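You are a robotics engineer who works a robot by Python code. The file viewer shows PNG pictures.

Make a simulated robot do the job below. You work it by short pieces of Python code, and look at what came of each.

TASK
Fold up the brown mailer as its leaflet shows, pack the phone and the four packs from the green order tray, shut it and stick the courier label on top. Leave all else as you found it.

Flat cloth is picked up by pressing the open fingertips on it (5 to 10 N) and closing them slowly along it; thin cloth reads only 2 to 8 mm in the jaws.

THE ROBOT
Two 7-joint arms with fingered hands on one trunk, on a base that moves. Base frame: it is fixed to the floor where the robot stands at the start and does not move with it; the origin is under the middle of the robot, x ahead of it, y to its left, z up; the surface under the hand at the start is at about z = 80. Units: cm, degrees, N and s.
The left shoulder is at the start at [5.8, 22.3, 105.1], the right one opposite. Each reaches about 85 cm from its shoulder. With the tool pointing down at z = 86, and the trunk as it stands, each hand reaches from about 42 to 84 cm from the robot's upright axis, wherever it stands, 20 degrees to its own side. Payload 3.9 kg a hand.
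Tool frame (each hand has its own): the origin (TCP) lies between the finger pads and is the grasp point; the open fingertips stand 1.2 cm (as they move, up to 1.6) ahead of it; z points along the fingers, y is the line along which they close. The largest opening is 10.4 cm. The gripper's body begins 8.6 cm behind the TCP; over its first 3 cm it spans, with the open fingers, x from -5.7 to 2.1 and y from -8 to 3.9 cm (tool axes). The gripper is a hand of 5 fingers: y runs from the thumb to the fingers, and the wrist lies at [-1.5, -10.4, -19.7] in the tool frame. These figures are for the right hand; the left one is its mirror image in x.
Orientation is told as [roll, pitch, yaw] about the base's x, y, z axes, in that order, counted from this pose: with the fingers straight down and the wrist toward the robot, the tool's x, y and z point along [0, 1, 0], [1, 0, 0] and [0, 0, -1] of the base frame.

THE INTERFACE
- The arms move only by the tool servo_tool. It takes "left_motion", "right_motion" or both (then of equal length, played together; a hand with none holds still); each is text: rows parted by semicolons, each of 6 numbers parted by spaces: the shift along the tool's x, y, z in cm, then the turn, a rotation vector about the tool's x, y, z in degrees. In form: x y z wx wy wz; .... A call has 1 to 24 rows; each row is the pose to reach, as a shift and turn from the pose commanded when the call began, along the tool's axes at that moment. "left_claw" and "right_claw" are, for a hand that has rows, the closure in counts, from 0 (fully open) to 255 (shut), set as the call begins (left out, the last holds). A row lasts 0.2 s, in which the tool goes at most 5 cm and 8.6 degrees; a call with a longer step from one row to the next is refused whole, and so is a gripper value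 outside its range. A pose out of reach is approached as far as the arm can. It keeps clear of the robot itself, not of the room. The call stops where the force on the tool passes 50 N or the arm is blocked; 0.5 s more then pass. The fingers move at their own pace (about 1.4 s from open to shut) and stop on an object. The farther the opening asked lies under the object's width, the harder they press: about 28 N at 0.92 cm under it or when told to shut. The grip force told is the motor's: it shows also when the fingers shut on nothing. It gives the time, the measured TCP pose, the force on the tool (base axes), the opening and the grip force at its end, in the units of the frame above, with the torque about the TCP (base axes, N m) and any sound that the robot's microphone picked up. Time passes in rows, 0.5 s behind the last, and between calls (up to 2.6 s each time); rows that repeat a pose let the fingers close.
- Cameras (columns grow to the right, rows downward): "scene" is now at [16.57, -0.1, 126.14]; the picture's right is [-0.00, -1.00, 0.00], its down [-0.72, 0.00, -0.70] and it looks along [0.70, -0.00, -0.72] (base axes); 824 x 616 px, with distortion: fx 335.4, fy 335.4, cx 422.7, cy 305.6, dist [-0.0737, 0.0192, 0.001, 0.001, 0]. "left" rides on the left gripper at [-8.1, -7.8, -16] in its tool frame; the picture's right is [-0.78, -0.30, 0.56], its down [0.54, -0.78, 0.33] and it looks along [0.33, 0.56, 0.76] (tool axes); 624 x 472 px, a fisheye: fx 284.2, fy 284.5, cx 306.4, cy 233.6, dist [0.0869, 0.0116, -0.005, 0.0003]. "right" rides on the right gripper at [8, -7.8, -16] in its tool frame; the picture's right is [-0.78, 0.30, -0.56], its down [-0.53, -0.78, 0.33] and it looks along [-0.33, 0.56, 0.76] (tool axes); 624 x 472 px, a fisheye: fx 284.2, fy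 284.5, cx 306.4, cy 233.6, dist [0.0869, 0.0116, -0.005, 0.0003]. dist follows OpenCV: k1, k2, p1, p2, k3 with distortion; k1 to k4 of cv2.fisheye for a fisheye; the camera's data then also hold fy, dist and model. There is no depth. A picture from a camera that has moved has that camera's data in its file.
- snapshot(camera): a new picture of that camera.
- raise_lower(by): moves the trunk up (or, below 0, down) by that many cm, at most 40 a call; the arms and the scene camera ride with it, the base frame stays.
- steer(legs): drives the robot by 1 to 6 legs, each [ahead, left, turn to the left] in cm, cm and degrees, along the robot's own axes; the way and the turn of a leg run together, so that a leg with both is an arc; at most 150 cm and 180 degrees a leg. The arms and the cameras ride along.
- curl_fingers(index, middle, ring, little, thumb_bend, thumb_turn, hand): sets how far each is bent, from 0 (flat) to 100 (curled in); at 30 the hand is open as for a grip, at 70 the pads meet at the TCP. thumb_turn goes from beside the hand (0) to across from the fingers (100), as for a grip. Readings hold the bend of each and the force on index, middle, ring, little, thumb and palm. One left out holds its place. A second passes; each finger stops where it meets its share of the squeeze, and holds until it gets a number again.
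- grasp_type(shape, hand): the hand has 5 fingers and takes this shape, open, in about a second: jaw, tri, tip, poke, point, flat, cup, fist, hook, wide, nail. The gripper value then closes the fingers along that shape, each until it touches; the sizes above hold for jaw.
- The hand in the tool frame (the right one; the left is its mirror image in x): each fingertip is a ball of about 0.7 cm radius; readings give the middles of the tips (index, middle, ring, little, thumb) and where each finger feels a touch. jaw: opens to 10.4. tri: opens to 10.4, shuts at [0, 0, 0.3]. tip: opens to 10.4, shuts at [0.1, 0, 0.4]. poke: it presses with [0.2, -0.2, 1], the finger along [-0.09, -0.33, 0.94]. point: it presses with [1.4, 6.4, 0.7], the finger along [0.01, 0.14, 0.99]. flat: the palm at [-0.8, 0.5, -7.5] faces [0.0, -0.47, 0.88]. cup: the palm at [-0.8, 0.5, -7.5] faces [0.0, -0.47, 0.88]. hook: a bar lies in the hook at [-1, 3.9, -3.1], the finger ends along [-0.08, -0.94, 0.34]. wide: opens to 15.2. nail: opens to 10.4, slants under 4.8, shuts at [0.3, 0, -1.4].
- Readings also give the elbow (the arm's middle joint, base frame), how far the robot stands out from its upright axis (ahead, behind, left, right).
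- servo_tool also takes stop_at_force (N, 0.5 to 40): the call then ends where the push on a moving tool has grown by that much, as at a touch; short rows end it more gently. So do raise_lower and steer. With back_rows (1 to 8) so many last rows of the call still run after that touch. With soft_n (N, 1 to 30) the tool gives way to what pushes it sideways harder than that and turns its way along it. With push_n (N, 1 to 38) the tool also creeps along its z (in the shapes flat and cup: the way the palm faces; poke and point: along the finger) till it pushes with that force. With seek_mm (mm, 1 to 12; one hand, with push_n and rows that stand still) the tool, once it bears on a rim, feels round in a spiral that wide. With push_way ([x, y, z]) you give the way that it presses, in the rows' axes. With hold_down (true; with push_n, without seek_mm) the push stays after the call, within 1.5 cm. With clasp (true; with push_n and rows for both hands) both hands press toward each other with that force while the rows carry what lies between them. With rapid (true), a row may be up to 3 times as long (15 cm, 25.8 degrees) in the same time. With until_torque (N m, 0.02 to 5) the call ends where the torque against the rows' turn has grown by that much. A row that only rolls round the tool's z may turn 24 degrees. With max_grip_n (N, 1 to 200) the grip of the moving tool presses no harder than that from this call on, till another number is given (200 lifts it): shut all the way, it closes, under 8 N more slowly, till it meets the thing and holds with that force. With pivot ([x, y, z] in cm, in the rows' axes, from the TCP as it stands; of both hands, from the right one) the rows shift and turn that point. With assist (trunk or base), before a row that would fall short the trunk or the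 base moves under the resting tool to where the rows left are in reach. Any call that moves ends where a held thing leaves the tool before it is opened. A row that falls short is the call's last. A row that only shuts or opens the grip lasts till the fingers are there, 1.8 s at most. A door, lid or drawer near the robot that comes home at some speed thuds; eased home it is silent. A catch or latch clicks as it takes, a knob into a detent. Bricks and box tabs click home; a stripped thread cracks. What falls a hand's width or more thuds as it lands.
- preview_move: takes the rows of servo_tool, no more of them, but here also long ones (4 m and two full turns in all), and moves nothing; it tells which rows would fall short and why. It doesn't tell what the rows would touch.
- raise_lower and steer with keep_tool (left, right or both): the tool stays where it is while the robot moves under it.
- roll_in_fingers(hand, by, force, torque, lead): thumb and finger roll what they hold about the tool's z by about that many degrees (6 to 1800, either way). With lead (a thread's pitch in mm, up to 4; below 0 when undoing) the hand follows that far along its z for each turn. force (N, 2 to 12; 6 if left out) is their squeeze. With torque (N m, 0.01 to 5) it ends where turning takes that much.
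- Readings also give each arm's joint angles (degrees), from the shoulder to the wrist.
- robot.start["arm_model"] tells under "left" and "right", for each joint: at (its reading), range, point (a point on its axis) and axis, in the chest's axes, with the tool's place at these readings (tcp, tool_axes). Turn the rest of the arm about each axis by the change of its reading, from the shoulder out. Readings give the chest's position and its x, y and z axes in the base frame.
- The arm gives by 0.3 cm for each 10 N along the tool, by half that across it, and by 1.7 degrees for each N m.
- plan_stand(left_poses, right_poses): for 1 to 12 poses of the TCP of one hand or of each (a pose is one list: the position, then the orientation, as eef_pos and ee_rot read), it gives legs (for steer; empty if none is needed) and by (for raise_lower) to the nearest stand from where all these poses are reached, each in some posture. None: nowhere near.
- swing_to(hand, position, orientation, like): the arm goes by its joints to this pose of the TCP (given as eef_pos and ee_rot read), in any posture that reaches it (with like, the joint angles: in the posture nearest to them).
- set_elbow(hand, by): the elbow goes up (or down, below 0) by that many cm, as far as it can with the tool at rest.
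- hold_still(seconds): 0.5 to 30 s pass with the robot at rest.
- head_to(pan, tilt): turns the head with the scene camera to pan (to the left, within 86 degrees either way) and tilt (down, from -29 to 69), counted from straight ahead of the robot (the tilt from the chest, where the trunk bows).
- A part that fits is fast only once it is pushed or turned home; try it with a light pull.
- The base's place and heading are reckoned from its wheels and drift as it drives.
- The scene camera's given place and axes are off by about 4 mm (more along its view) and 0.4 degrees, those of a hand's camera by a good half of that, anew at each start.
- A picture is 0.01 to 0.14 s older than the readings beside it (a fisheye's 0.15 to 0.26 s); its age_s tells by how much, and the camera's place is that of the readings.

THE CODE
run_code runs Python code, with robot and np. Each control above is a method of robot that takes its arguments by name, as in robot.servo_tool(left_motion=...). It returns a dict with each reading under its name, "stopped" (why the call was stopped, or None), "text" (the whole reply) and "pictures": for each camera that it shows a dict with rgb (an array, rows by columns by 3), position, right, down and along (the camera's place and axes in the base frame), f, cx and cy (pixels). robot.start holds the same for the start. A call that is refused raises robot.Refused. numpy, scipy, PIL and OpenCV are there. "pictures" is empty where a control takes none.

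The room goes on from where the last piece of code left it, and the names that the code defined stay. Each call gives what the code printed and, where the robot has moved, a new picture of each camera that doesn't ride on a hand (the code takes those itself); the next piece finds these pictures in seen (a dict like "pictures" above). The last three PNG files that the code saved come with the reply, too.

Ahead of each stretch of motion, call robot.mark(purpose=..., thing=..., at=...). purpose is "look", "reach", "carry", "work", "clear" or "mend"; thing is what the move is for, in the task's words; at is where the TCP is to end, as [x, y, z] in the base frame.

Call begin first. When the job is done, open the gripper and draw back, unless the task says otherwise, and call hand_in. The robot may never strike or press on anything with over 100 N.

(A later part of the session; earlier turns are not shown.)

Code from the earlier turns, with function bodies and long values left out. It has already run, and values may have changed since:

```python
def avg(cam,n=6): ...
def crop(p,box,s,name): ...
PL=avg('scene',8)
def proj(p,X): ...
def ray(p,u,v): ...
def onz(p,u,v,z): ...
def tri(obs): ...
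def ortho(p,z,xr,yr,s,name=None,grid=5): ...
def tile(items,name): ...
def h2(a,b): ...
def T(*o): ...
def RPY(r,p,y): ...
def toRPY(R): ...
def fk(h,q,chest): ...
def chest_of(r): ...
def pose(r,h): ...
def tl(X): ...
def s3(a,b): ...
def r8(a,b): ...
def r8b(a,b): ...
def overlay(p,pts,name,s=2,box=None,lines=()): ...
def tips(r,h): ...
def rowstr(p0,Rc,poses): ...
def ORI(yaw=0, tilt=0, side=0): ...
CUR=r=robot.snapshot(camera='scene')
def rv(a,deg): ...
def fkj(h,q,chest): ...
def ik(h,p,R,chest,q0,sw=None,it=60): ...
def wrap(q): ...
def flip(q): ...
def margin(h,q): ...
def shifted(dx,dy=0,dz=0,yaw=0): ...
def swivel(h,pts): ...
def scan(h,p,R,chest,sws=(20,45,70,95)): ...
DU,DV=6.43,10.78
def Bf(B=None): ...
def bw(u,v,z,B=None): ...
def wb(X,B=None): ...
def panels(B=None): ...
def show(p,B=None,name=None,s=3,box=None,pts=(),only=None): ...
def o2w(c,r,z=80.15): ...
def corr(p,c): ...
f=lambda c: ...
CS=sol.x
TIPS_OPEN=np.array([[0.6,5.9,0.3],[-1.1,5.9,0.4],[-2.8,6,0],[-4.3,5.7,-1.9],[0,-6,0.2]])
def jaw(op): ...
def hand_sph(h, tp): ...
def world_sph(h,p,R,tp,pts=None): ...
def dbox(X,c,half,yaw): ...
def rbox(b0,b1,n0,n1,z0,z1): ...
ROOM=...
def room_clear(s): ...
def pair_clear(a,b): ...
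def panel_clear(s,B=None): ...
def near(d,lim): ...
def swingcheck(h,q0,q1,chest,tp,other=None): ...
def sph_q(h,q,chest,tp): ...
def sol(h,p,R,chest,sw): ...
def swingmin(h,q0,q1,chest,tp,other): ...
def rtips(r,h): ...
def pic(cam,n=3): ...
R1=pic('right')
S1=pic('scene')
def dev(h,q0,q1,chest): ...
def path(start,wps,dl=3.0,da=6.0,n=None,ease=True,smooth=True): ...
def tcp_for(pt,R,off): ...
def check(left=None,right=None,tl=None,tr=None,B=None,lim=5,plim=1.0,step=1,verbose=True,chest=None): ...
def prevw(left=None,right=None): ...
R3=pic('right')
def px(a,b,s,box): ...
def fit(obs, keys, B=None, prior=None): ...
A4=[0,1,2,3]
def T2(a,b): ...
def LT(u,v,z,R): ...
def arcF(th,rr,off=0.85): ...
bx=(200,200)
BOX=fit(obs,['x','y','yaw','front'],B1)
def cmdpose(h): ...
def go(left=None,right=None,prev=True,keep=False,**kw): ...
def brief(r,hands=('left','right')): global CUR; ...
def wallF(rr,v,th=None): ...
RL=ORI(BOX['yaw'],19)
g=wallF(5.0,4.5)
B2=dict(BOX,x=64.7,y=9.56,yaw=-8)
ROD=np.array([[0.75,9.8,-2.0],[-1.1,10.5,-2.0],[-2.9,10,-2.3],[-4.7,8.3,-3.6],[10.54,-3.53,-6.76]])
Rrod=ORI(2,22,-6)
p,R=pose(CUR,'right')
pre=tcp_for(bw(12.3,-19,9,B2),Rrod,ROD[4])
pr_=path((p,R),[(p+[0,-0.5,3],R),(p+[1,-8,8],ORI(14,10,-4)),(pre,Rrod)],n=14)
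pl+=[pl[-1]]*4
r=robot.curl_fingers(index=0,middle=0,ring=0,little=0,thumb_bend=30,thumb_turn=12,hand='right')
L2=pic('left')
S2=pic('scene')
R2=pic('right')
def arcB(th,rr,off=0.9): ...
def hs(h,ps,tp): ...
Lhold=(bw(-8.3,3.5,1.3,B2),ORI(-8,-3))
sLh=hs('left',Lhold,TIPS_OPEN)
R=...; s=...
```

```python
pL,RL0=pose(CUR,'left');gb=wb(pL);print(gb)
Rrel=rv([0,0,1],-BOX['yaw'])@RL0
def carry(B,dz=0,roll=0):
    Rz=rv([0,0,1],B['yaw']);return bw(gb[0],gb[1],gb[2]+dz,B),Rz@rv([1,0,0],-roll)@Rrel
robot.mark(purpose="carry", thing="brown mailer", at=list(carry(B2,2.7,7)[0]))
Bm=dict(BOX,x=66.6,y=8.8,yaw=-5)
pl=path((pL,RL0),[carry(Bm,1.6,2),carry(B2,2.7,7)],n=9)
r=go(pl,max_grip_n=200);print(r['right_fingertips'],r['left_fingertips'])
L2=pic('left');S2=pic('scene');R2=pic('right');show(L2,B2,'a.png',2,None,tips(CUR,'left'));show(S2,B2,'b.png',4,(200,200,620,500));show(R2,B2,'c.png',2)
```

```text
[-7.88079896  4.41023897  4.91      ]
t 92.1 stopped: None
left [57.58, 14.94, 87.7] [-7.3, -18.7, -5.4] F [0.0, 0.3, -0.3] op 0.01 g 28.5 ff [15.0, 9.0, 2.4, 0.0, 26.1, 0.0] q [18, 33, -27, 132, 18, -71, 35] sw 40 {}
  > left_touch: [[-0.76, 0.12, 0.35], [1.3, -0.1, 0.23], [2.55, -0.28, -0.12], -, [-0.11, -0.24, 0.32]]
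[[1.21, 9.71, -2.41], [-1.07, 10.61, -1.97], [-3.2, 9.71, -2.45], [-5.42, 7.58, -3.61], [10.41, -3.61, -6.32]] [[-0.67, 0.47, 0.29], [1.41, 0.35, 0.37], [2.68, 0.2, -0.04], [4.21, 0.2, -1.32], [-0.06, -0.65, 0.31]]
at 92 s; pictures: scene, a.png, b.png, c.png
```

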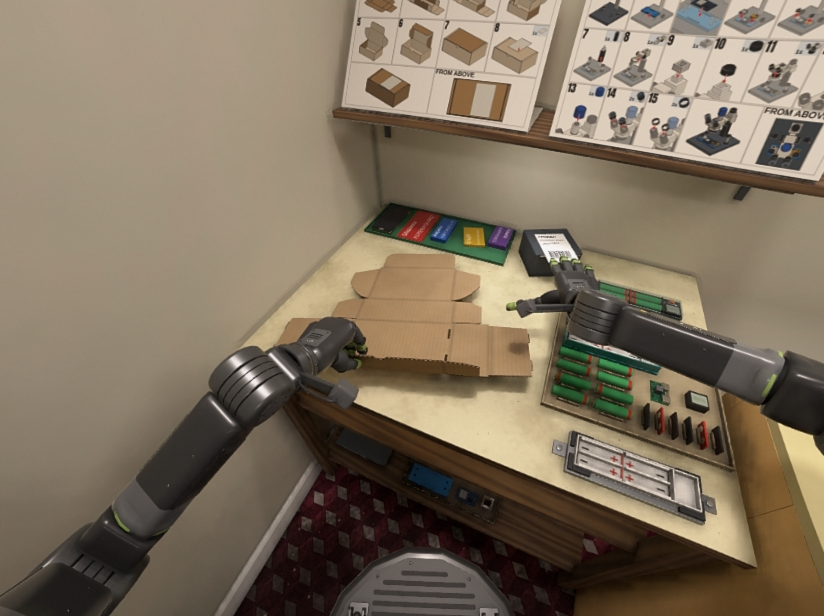

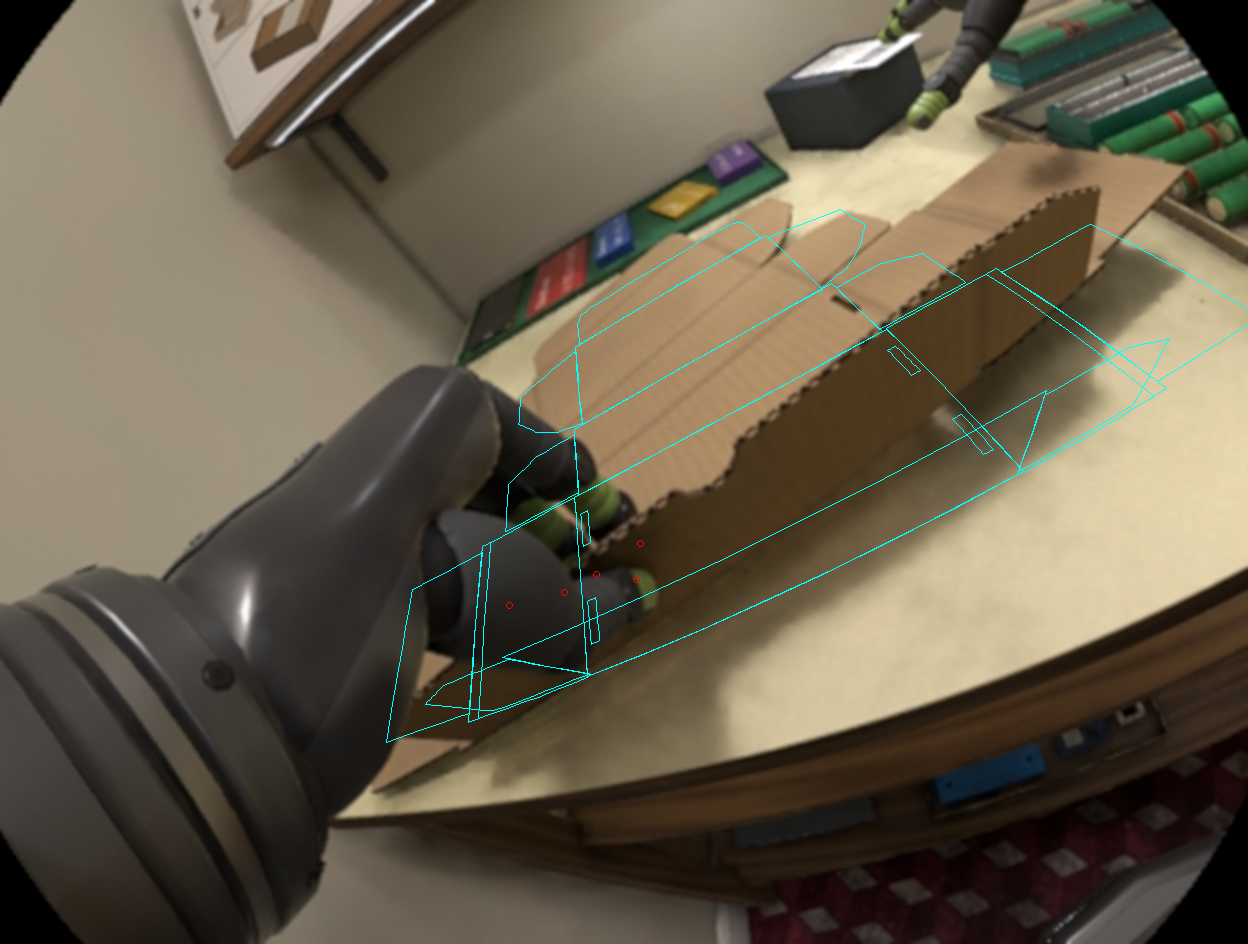

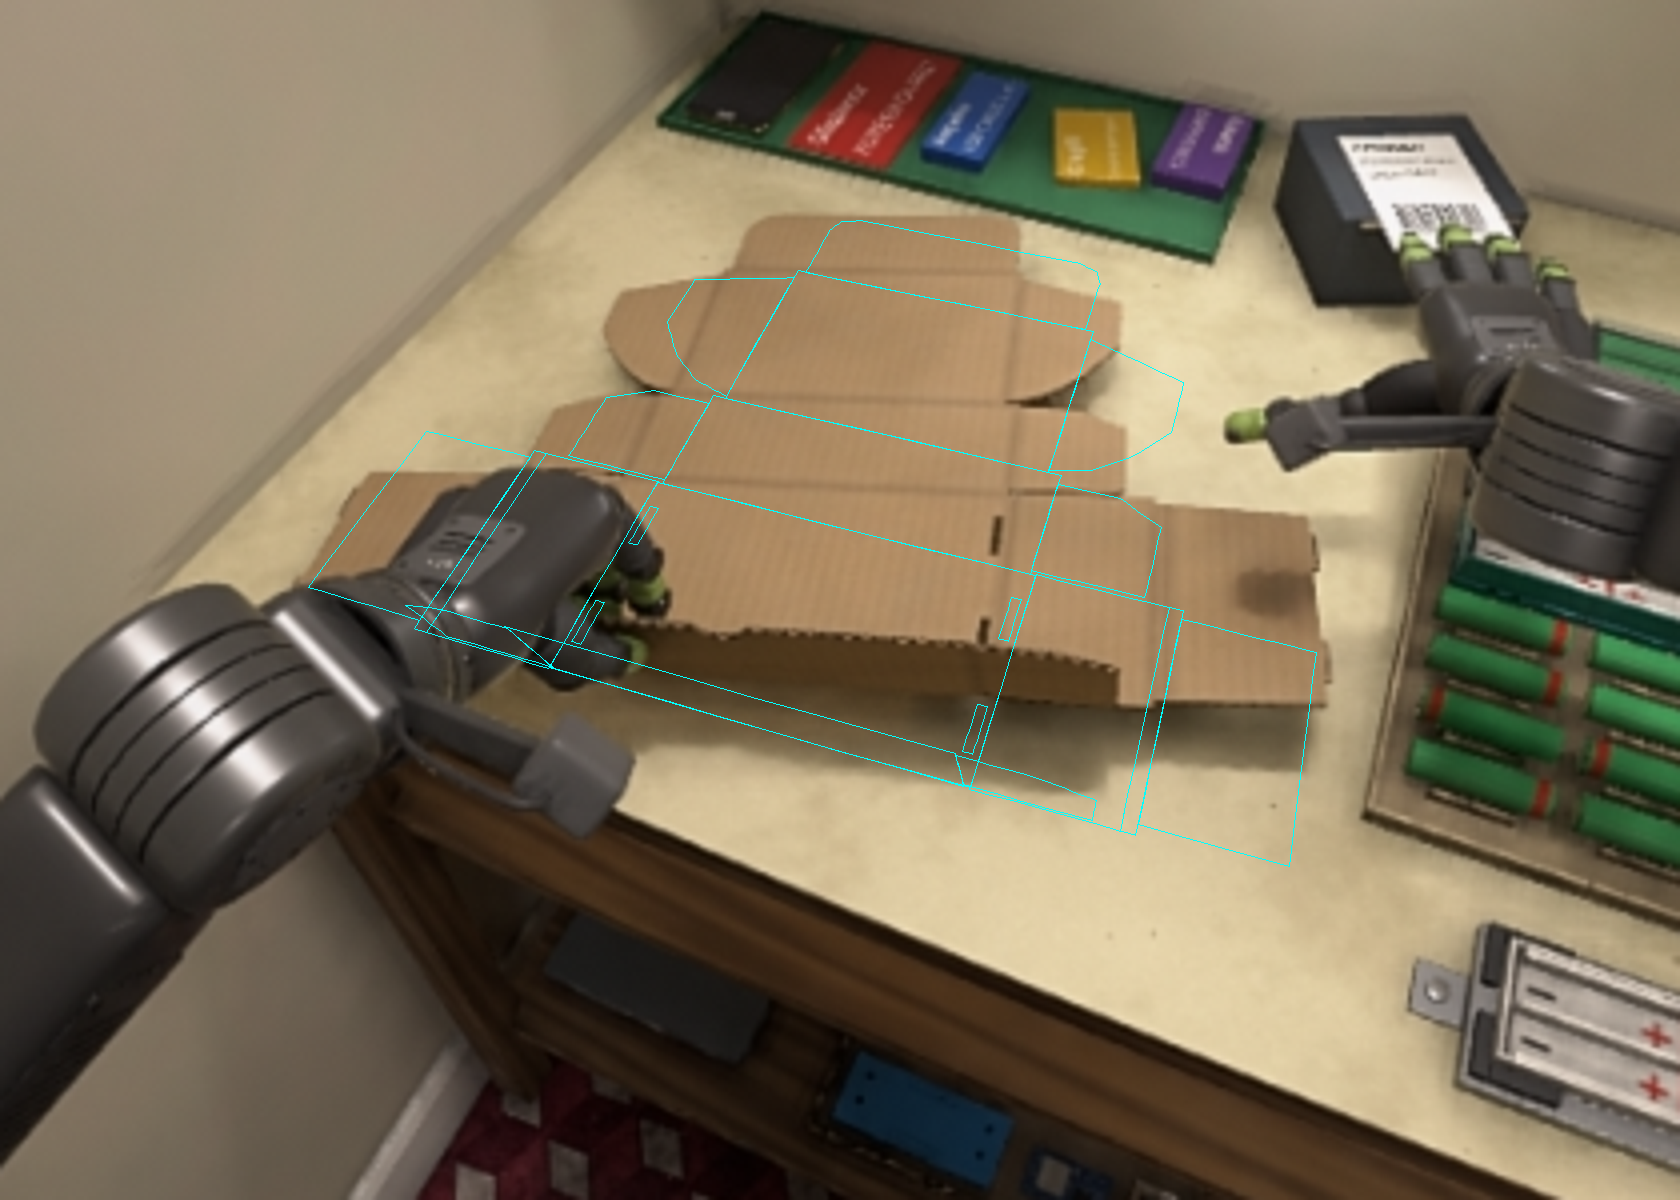

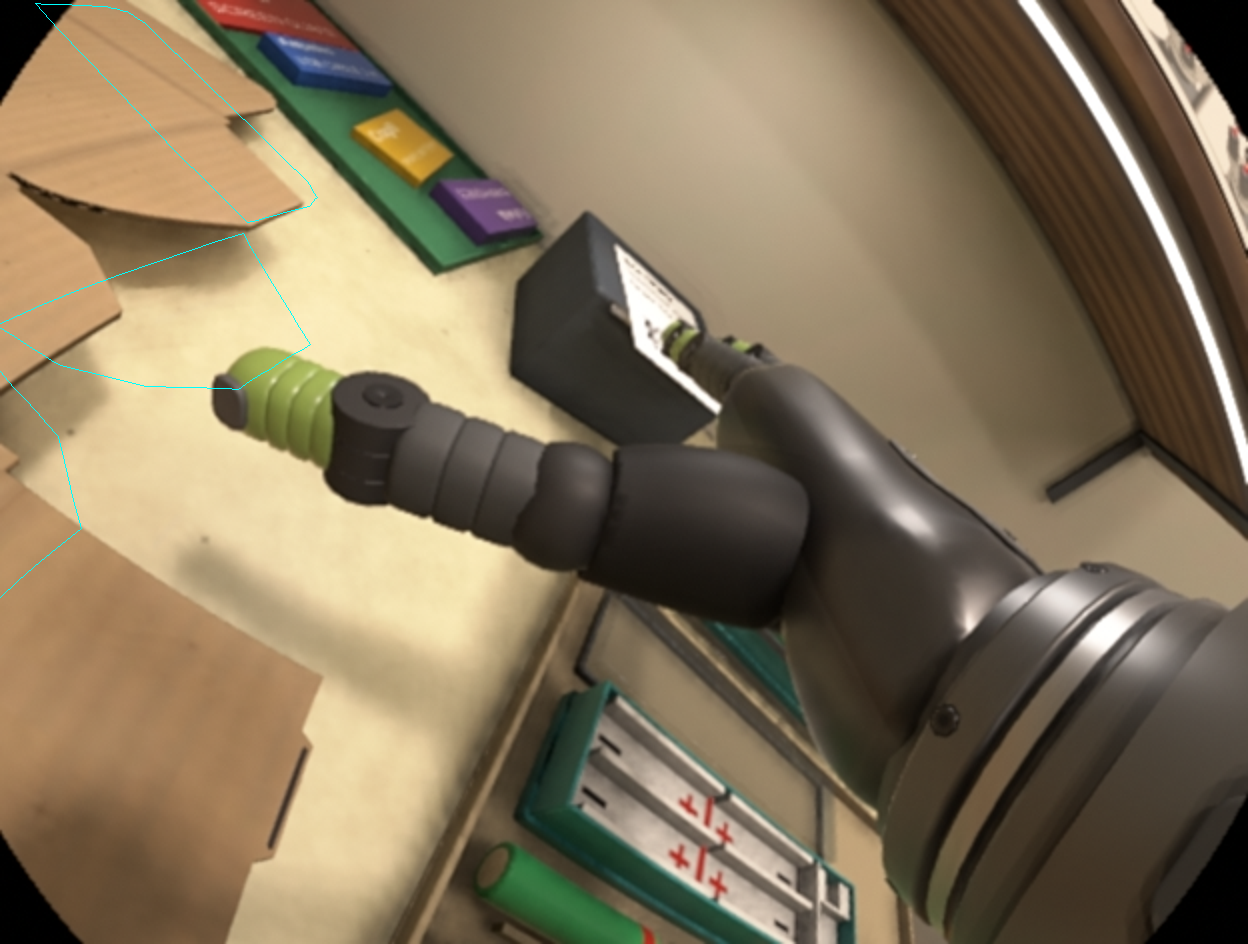

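```python
def Bf(B=None):
    B=B or BOX;return np.array([B['x'],B['y'],B['z']]),rv([0,0,1],B['yaw'])
_pan=panels
def panels(B=None):
    B=B or BOX;P=_pan(B)
    if B.get('roll',0) or B.get('pitch',0):
        o,Rz=Bf(B);Q=Rz@rv([1,0,0],B.get('roll',0))@rv([0,1,0],B.get('pitch',0))@Rz.T
        P={k:(v-o)@Q.T+o for k,v in P.items()}
    return P
obs=[(L2,px(a,b,2,(0,0)),k,i) for a,b,k,i in [(1099,188,'efR',2),(1185,167,'iR',3),(1012,143,'iR',2),(374,791,'iL',3),(845,303,'slotR1',A4),(781,200,'wingR',4)]]
obs+=[(S2,px(a,b,4,bx),k,i) for a,b,k,i in [(620,292,'wingL',4),(1120,303,'wingR',4),(1119,348,'wingR',3),(1326,705,'iR',3),(1308,518,'iR',2),(371,473,'iL',2),(1119,668,'efR',2),(1125,429,'ebR',2),(555,409,'ebL',2),(997,535,'slotR1',A4),(1022,280,'lid',3),(735,269,'lid',2)]]
obs+=[(R2,px(a,b,2,(0,0)),k,i) for a,b,k,i in [(303,205,'wingR',4),(250,228,'wingR',3),(121,315,'ebR',2),(90,245,'ebR',3),(322,677,'iR',2),(10,175,'lid',0)]]
B3=fit(obs,['x','y','z','yaw','roll','pitch','front','back','lid','sR','sL'],dict(B2,z=82.5,roll=-7,pitch=4,yaw=0),prior=0.05)
P=panels(B3)
for k in('base','back','ebR','wingR','flap','iR','iL'): print(k,(P[k]-[0,0,80]).round(1).tolist())
show(R2,B3,'c.png',2);show(S2,B3,'b.png',4,(200,200,620,500))
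```

```text
{'x': 65.37, 'y': 10.14, 'z': 82.96, 'yaw': 1.15, 'roll': -5.75, 'pitch': 4.5, 'front': 65.82, 'back': 1.88, 'lid': -2.53, 'sR': 0.28, 'sL': 0.52} res [[0.0, -0.9], [-0.2, 0.7], [-3.9, 0.3], [0.5, -1.1], [0.8, -0.2], [-5.7, -0.5], [1.6, 0.8], [1.1, 0.4], [0.8, -0.2], [-0.0, 0.2], [-0.4, -1.2], [1.6, -0.7], [0.5, 1.1], [1.4, 0.3], [0.2, 0.3], [0.5, 0.5], [1.3, -0.9], [-1.8, 0.7], [0.8, 1.4], [-0.4, 1.1], [-0.1, -0.0], [-0.9, 1.4], [0.2, 0.7], [-1.3, -2.2]]
base [[59.2, -0.7, 4.5], [72.0, -0.5, 3.5], [71.6, 20.9, 1.4], [58.7, 20.8, 2.4]]
back [[72.0, -0.2, 3.5], [71.6, 20.6, 1.4], [78.9, 20.8, 1.1], [79.3, -0.1, 3.2]]
ebR [[72.3, -0.2, 3.5], [72.4, -6.2, 4.1], [77.3, -6.1, 3.9], [78.7, -3.6, 3.6], [78.6, -0.1, 3.2]]
wingR [[79.4, 0.6, 3.1], [80.2, -1.6, 3.3], [81.9, -3.6, 3.3], [84.6, -5.4, 3.2], [88.8, -5.3, 2.9], [90.8, 0.8, 2.1]]
flap [[91.6, 1.3, 1.9], [91.2, 19.7, 0.1], [95.8, 19.7, -0.3], [97.0, 19.3, -0.4], [97.5, 18.1, -0.3], [97.8, 3.0, 1.2], [97.3, 1.8, 1.4], [96.1, 1.3, 1.5]]
iR [[59.8, -8.3, 5.3], [71.7, -8.2, 4.4], [71.8, -14.9, 5.1], [59.9, -15.1, 6.0]]
iL [[59.1, 28.5, 1.6], [70.9, 28.6, 0.7], [70.8, 35.4, 0.1], [58.9, 35.2, 1.0]]
at 92 s; pictures: c.png, b.png
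```

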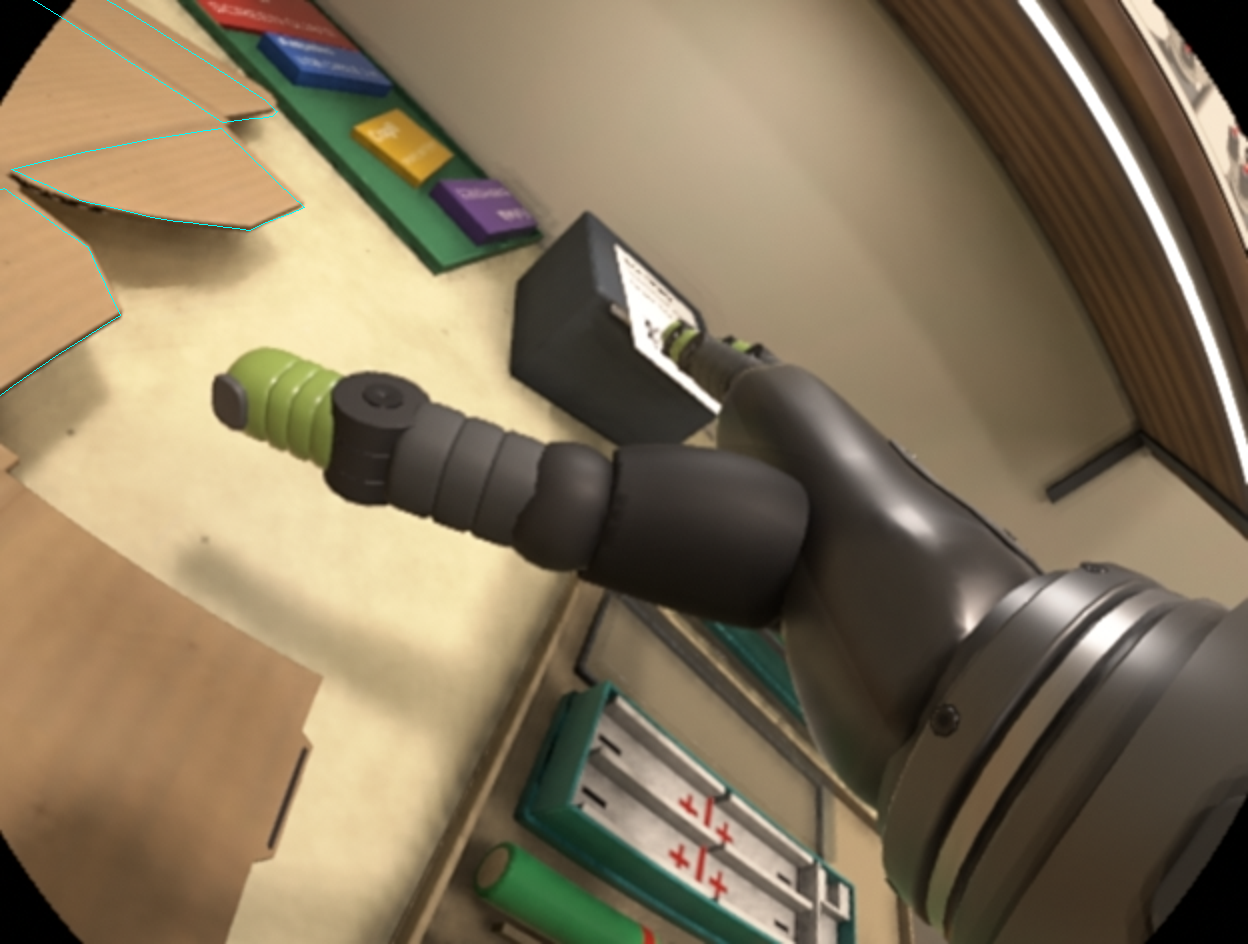

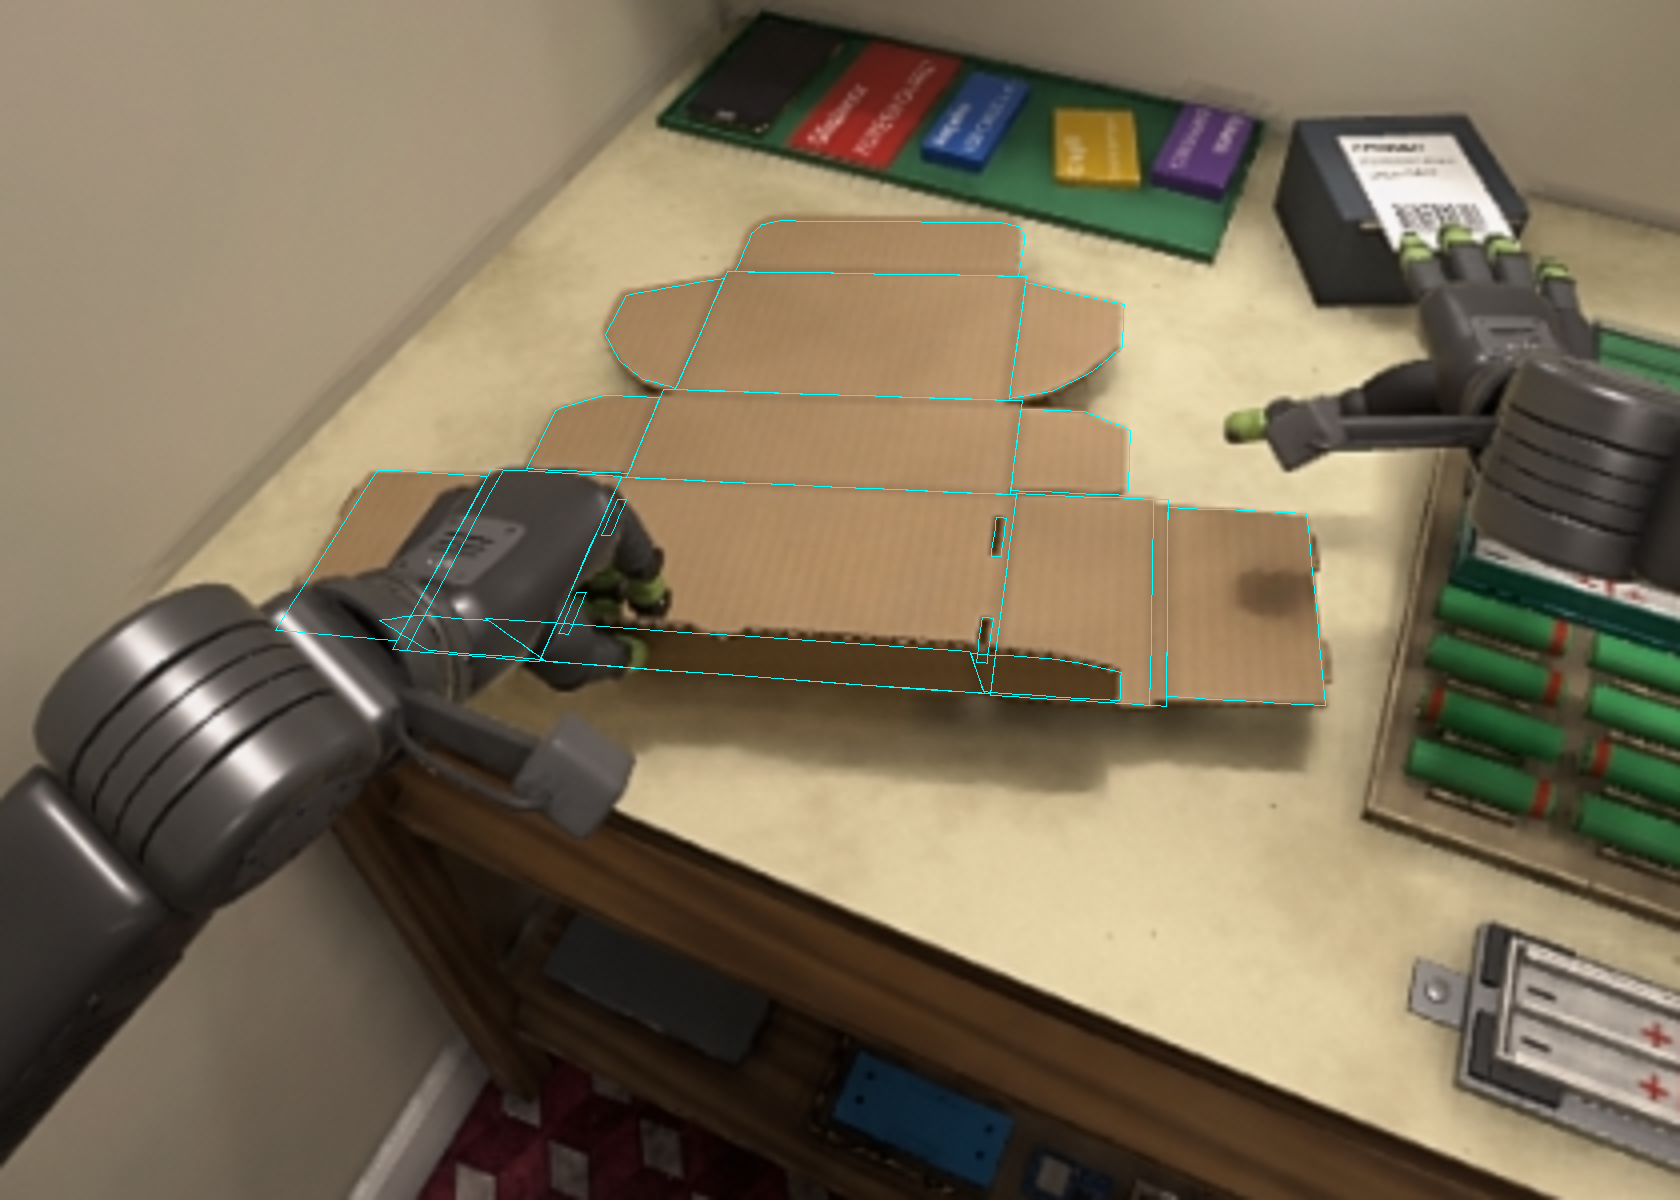

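```python
tile([(R1,(215,165,320,270),7),(S1,(480,115,560,185),9)],'a.png')
tile([(R3,(200,245,330,390),6),(PL,(525,455,605,530),9)],'b.png')
```

```text
at 92 s; pictures: a.png, b.png
```

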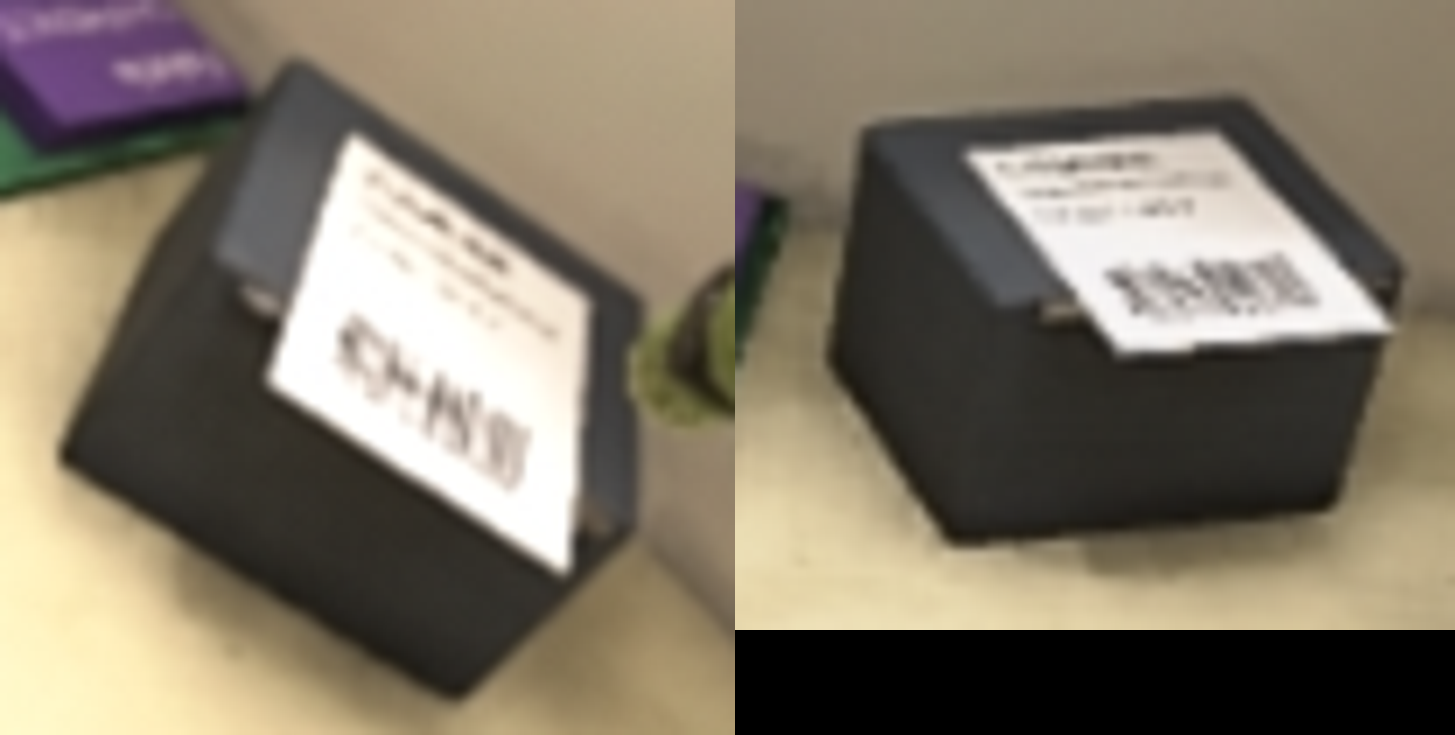

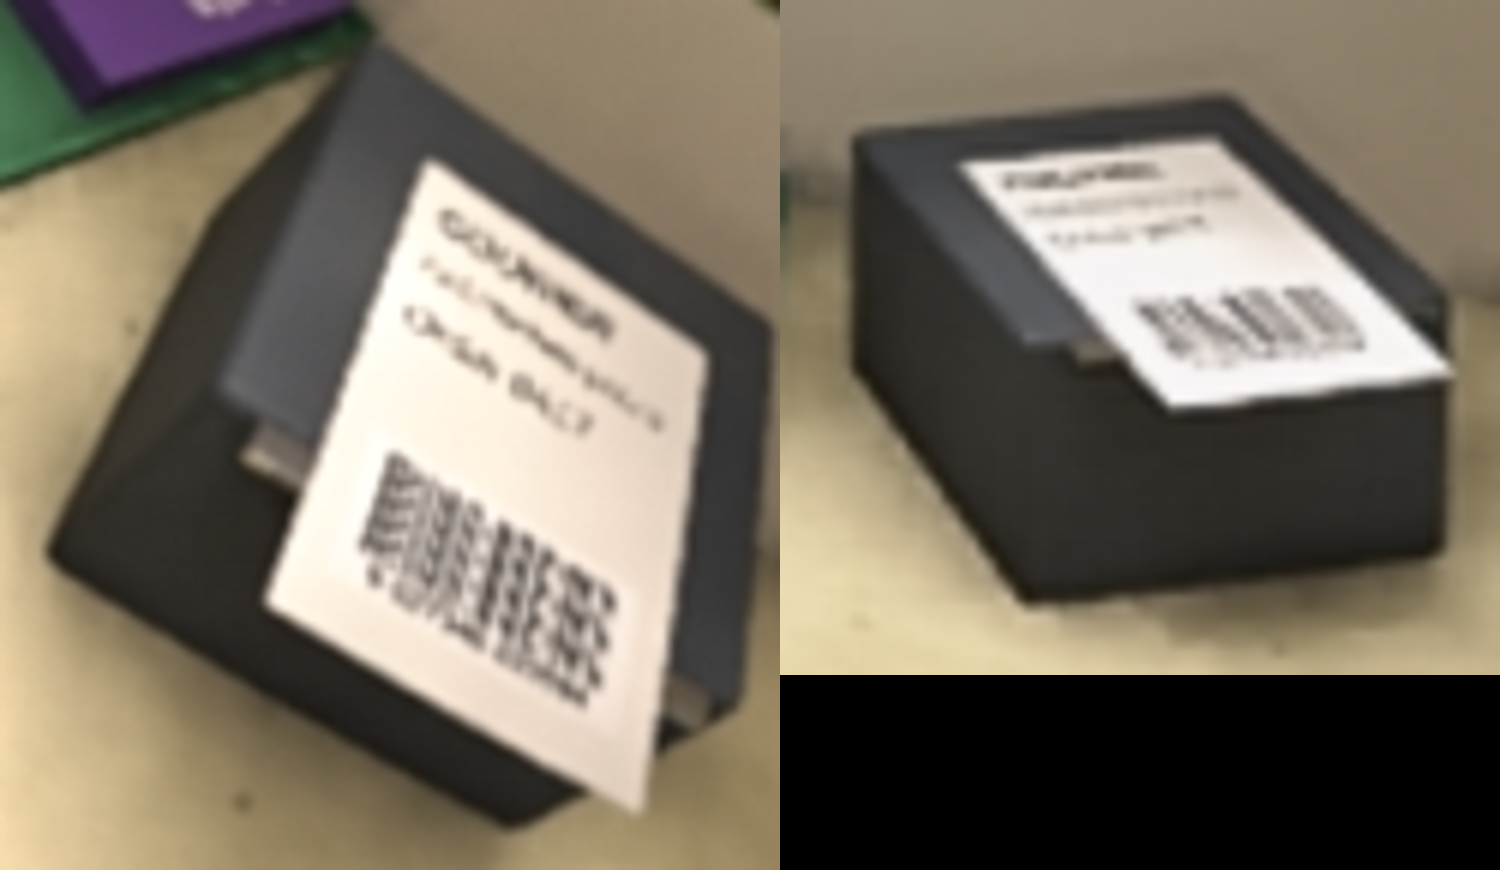

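```python
PLc=corr(PL,CS);LAB={}
for n,a,b,c,d in [('FL',(350,132),(963,151),(428,157),(958,162)),('FR',(592,300),(1218,132),(709,352),(1217,138)),('NR',(570,576),(1394,330),(641,812),(1455,378)),('NL',(267,383),(1118,356),(264,604),(1170,410)),('pNLtop',(210,258),(992,305),(216,390),(1028,343)),('pNLbot',(57,458),(952,546),(45,558),(1025,604)),('pNRbot',(457,703),(1336,510),(513,830),(1445,555)),('pFLtop',(296,55),(864,128),(378,38),(854,133))]:
    X,res=tri([(R1,*px(*a,7,(215,165))),(S1,*px(b[0]-735,b[1],9,(480,115))),(R3,*px(*c,6,(200,245))),(PLc,*px(d[0]-780,d[1],9,(525,455)))]);LAB[n]=X;print(n,X.round(2),res)
ROOM['label']=((LAB['NL']+LAB['FR'])/2,np.array([5.2,3.7,0.3]),13)
ROD=rtips(CUR,'right')
def RT(X,R): return (tcp_for(X,R,ROD[4]),R)
Rr_=ORI(1,16,-8)
pr_=path(pose(CUR,'right'),[RT([75.8,-9.8,85],ORI(1,19,-7)),RT([76.3,-8.6,81.5],Rr_),RT([78.5,-4.5,81.15],Rr_),RT([78.5,1.6,81.15],Rr_)],dl=1.5,n=14)
check(None,pr_,B=B3,step=1,lim=3,plim=1)
```

```text
FL [102.14 -17.52  87.77] [0.09 0.23 0.15 0.24]
FR [103.65 -24.92  87.88] [0.08 0.26 0.05 0.24]
NR [ 93.04 -27.62  87.45] [0.08 0.18 0.06 0.16]
NL [ 91.16 -20.17  87.51] [0.08 0.24 0.06 0.22]
pNLtop [ 94.   -17.43  87.32] [0.06 0.26 0.1  0.31]
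pNLbot [ 93.93 -17.45  80.44] [0.14 0.25 0.06 0.18]
pNRbot [ 96.36 -28.62  80.53] [0.16 0.25 0.07 0.25]
pFLtop [104.41 -15.04  87.38] [0.13 0.24 0.12 0.22]
0  r:[ 80.1 -21.9  84. ] {'label': 2.5}{} pair 24.2
1  r:[ 80.5 -21.5  83.2] {'label': 1.6}{} pair 23.8
2  r:[ 80.9 -21.1  82.3] {'label': 1.0}{} pair 23.4
3  r:[ 81.1 -20.7  81. ] {'label': 0.9}{} pair 22.9
4  r:[ 81.2 -20.3  79.3] {'table': 2.1, 'batt': 2.2, 'label': 2.4}{} pair 22.5
5  r:[ 81.3 -19.8  77.9] {'table': 0.8, 'batt': 1.0}{} pair 22.0
6  r:[ 82.  -18.6  77.7] {'table': 0.6, 'batt': 1.6, 'printer': 2.1}{} pair 21.2
7  r:[ 83.1 -16.9  77.6] {'table': 0.4, 'printer': 0.6}{'iR': (0.9, 45)} pair 20.2
8  r:[ 83.5 -15.3  77.5] {'table': 0.4, 'printer': 0.8}{'ebR': (0.6, 31), 'iR': (0.8, 45)} pair 19.0
9  r:[ 83.5 -13.8  77.5] {'table': 0.4, 'printer': 1.3}{'ebR': (-0.0, 32), 'iR': (0.9, 45)} pair 17.7
10  r:[ 83.5 -12.5  77.5] {'table': 0.4, 'printer': 2.0}{'ebR': (-0.7, 32)} pair 16.7
11  r:[ 83.5 -11.4  77.5] {'table': 0.4, 'printer': 2.9}{'ebR': (-1.0, 32)} pair 15.7
12  r:[ 83.5 -10.4  77.5] {'table': 0.4}{'back': (0.5, 30), 'wingR': (0.9, 30), 'ebR': (-1.1, 32)} pair 15.0
13  r:[83.5 -9.5 77.5] {'table': 0.4}{'back': (0.0, 30), 'lid': (0.6, 30), 'wingR': (0.6, 30), 'ebR': (-1.2, 32)} pair 14.3
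at 92 s; pictures: none, as the robot has not moved
```

```python
Rr_=ORI(1,14,-8)
pr_=path(pose(CUR,'right'),[RT([74.2,-9.6,86.5],ORI(1,17,-7)),RT([74.4,-8.2,81.8],Rr_),RT([76.6,-4.5,81.2],Rr_),RT([78.3,-1.5,81.15],Rr_),RT([78.5,1.6,81.15],Rr_)],dl=1.5,n=14)
check(None,pr_,B=B3,step=2,lim=3,plim=1)
robot.mark(purpose="reach", thing="brown mailer back wall", at=list(pr_[-1][0]))
r=go(None,pr_);print(tips(r,'right').round(1))
L2=pic('left');S2=pic('scene');R2=pic('right');show(S2,B3,'b.png',4,(200,200,620,500));show(R2,B3,'c.png',2)
```

```text
0  r:[ 79.5 -21.6  84.1] {'label': 2.8}{} pair 23.8
2  r:[ 79.3 -20.5  82.4] {'label': 2.1}{} pair 22.5
4  r:[ 79.3 -19.8  79.2] {'table': 2.2, 'batt': 1.3}{'iR': (0.8, 33)} pair 21.6
6  r:[ 79.8 -18.1  77.7] {'table': 0.7, 'batt': 1.3}{} pair 20.1
8  r:[ 81.9 -14.9  77.4] {'table': 0.4, 'printer': 2.1}{'ebR': (0.2, 31), 'iR': (0.4, 45)} pair 18.1
10  r:[ 83.2 -12.5  77.4] {'table': 0.4, 'printer': 2.2}{'ebR': (-0.8, 32)} pair 16.7
12  r:[ 83.3 -10.4  77.4] {'table': 0.4}{'back': (0.5, 30), 'wingR': (0.9, 30), 'ebR': (-1.2, 32)} pair 15.1
13  r:[83.4 -9.5 77.4] {'table': 0.4}{'back': (0.0, 30), 'lid': (0.6, 30), 'wingR': (0.6, 30), 'ebR': (-1.2, 32)} pair 14.5
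t 96.2 stopped: None
right [83.5, -9.29, 77.44] [-8.1, -13.9, 1.5] F [-0.1, -1.5, -0.2] op 14.45 g 0.6 ff [0.1, 0.1, 0.0, 0.0, 0.3, 0.0] q [70, 22, -87, 68, 18, -60, 74] sw 83 {'table': 1.2}
  > left_touch: [[-0.58, 0.34, 0.25], [1.01, -0.26, 0.37], [2.64, -0.61, -0.16], -, [0.12, -0.15, 0.25]]
  > right_touch: [-, -, -, -, [4.48, -2.68, -9.54]]
[[ 92.3  -7.5  81.9]
 [ 93.3  -9.8  82. ]
 [ 92.3 -11.9  82.6]
 [ 89.9 -14.   83.5]
 [ 79.4   2.1  82.1]]
at 96 s; pictures: scene, b.png, c.png
```

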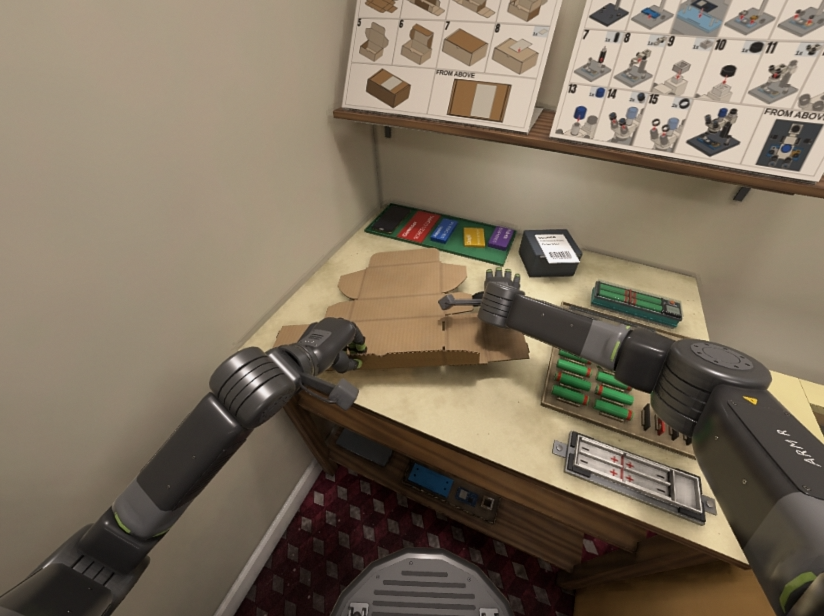

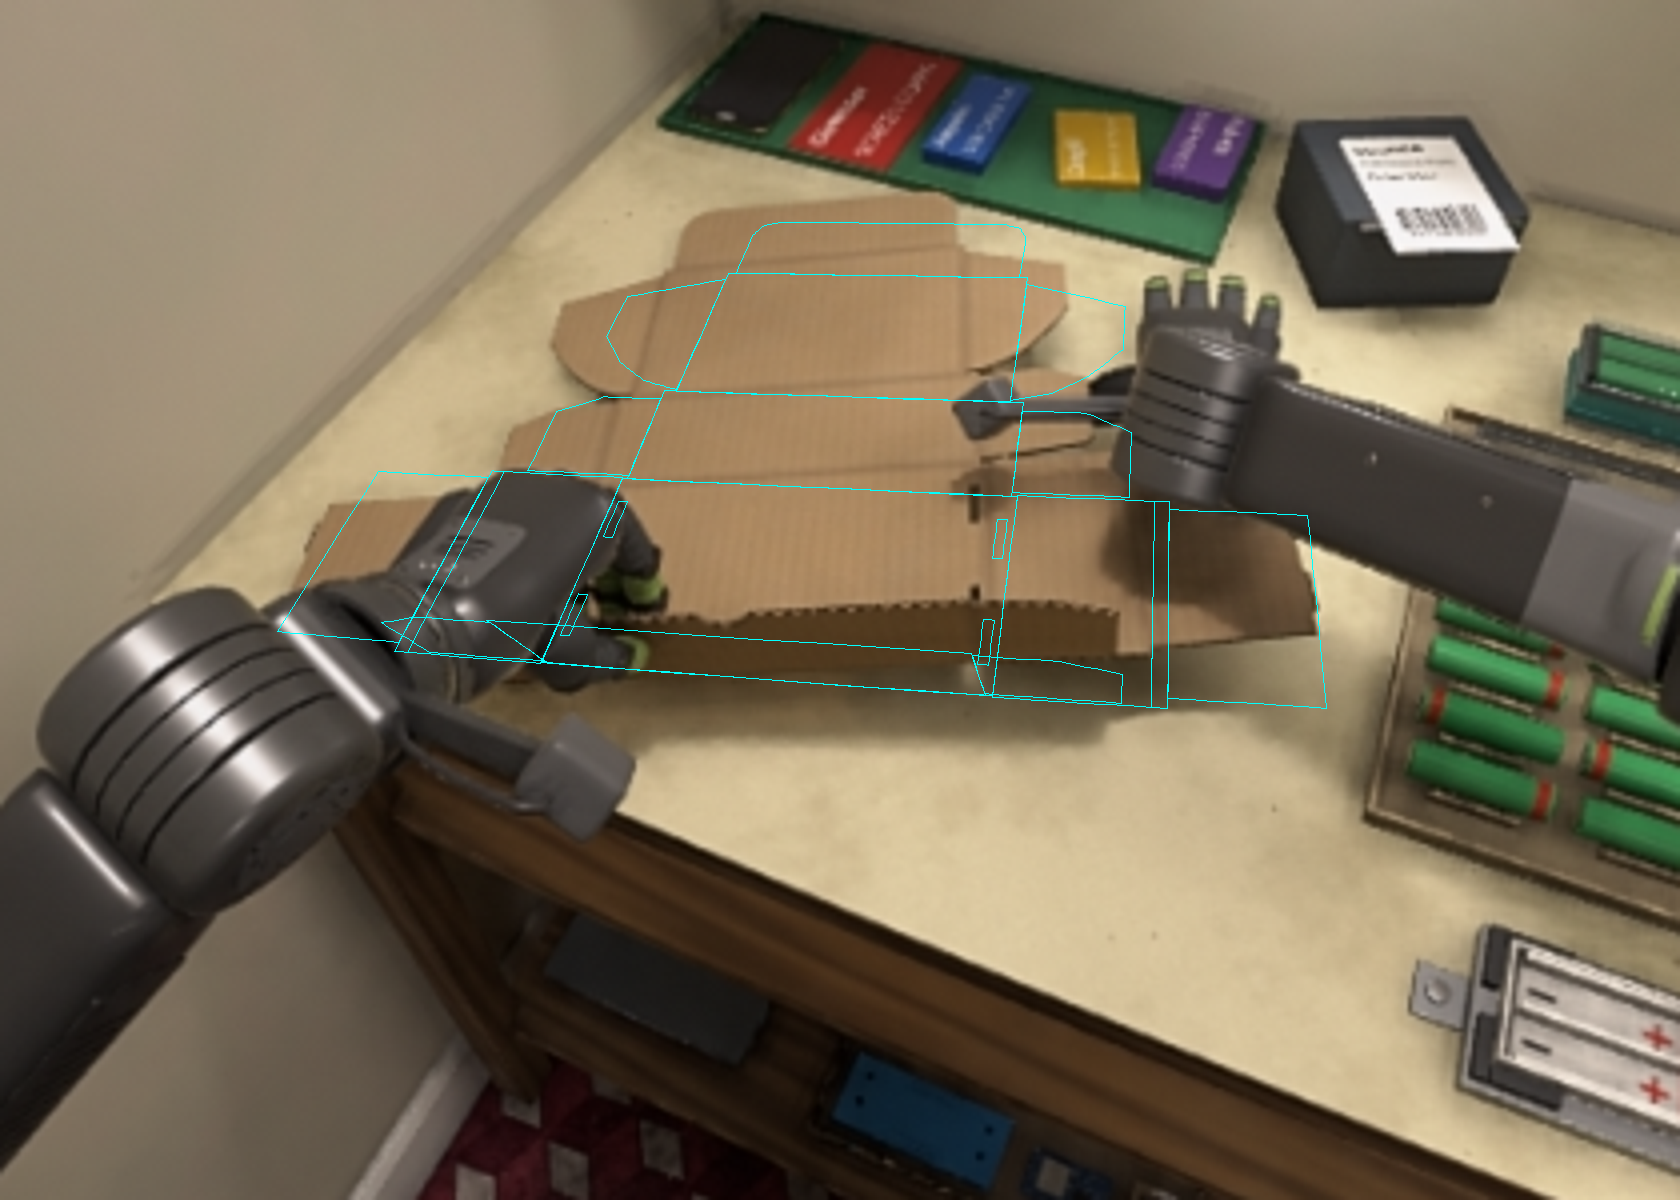

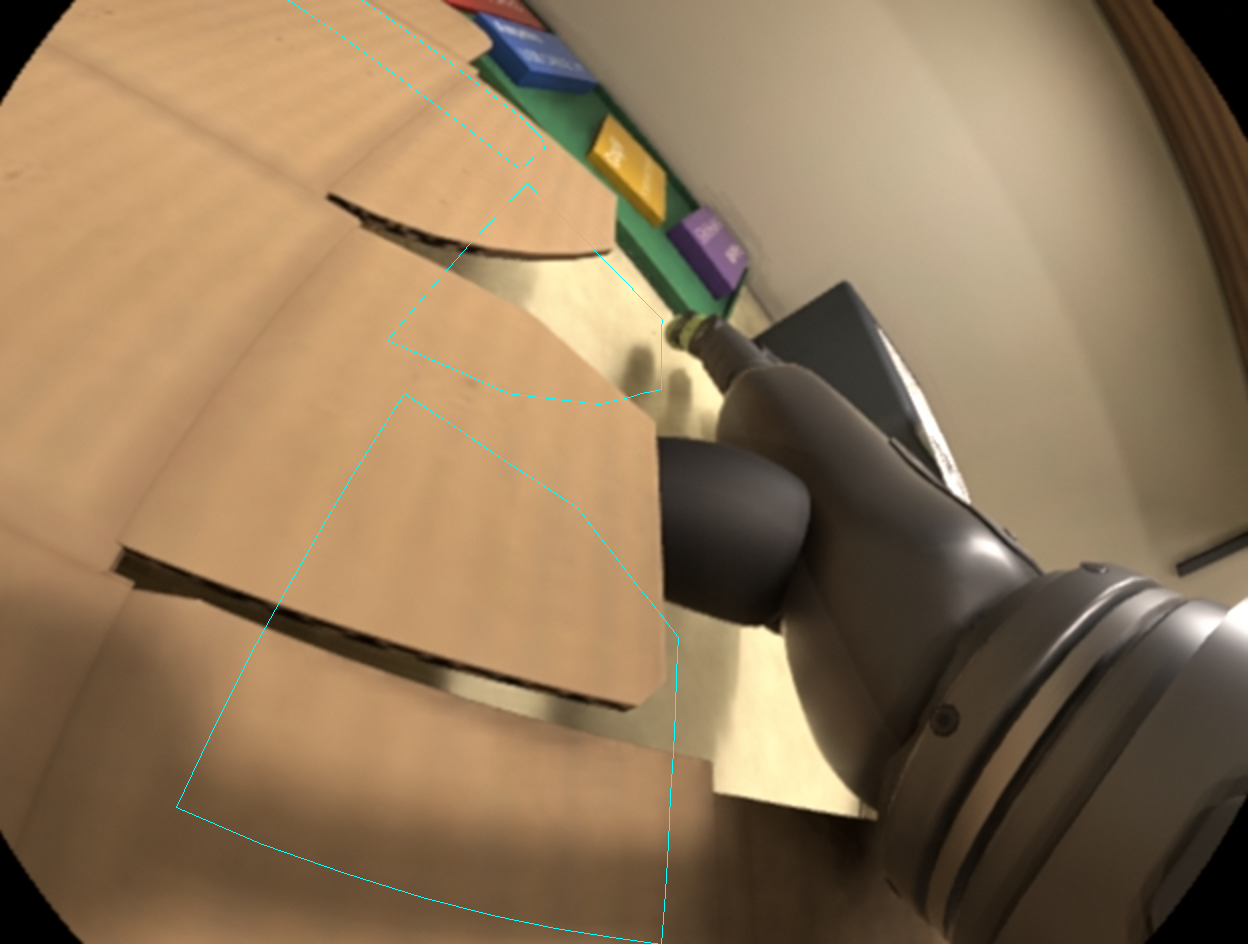

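```python
obs=[(S2,px(a,b,4,bx),k,i) for a,b,k,i in [(562,303,'wingL',4),(1064,265,'wingR',4),(1067,306,'wingR',3),(1317,632,'iR',3),(329,505,'iL',2),(1117,610,'efR',2),(510,433,'ebL',2),(974,502,'slotR1',A4),(963,248,'lid',3),(668,271,'lid',2)]]
obs+=[(R2,px(a,b,2,(0,0)),k,i) for a,b,k,i in [(617,197,'wingR',4),(612,250,'wingR',3),(656,422,'ebR',2),(528,312,'ebR',3),(712,761,'sR',2),(328,195,'lid',0),(125,543,'ebR',0)]]
B3=fit(obs,['x','y','z','yaw','roll','pitch','front','back','lid','ebR','sL'],dict(B3,yaw=6),prior=0.05)
P=panels(B3)
for k in('base','back','ebR','iL'): print(k,(P[k]-[0,0,80]).round(1).tolist())
print(CUR['right_fingertips'],CUR['right_bend'],wb(tips(CUR,'right'),B3).round(1),wb(pose(CUR,'left')[0],B3))
```

```text
{'x': 65.82, 'y': 10.79, 'z': 82.96, 'yaw': 8.41, 'roll': -7.27, 'pitch': 2.26, 'front': 74.43, 'back': -1.42, 'lid': 1.41, 'ebR': 7.81, 'sL': 3.6} res [[1.5, 0.8], [0.6, -0.4], [1.0, 0.3], [0.8, 0.2], [1.9, -1.0], [2.3, -0.2], [1.7, -0.3], [1.6, 0.8], [0.9, -0.9], [-0.3, -0.1], [-1.5, -1.5], [-0.6, -0.1], [1.1, 0.7], [3.4, 2.3], [-0.9, -1.8], [-1.0, 0.1], [-1.9, -0.5]]
base [[61.0, -0.7, 4.6], [73.7, 1.1, 4.1], [70.6, 22.3, 1.3], [57.9, 20.5, 1.8]]
back [[73.7, 1.4, 4.0], [70.7, 22.0, 1.4], [77.9, 23.0, 0.9], [80.9, 2.4, 3.6]]
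ebR [[74.0, 1.5, 4.0], [74.9, -4.3, 5.6], [79.7, -3.6, 5.3], [80.7, -1.0, 4.5], [80.2, 2.3, 3.6]]
iL [[57.3, 28.2, 1.3], [69.0, 29.8, 0.9], [68.1, 36.5, 0.4], [56.3, 34.9, 0.9]]
[[1.21, 9.67, -2.4], [-1.07, 10.61, -1.97], [-3.2, 9.71, -2.45], [-5.42, 7.58, -3.61], [10.61, -2.58, -6.99]] [0.0, 0.0, 0.0, 0.0, 34.0, 10.0] [[ 23.5 -22.    1.9]
 [ 24.2 -24.4   2. ]
 [ 22.9 -26.3   2.6]
 [ 20.2 -28.    3.5]
 [ 12.2 -10.6   2.1]] [-7.5415076   5.33030611  7.66      ]
at 96 s; pictures: none, as the robot has not moved
```

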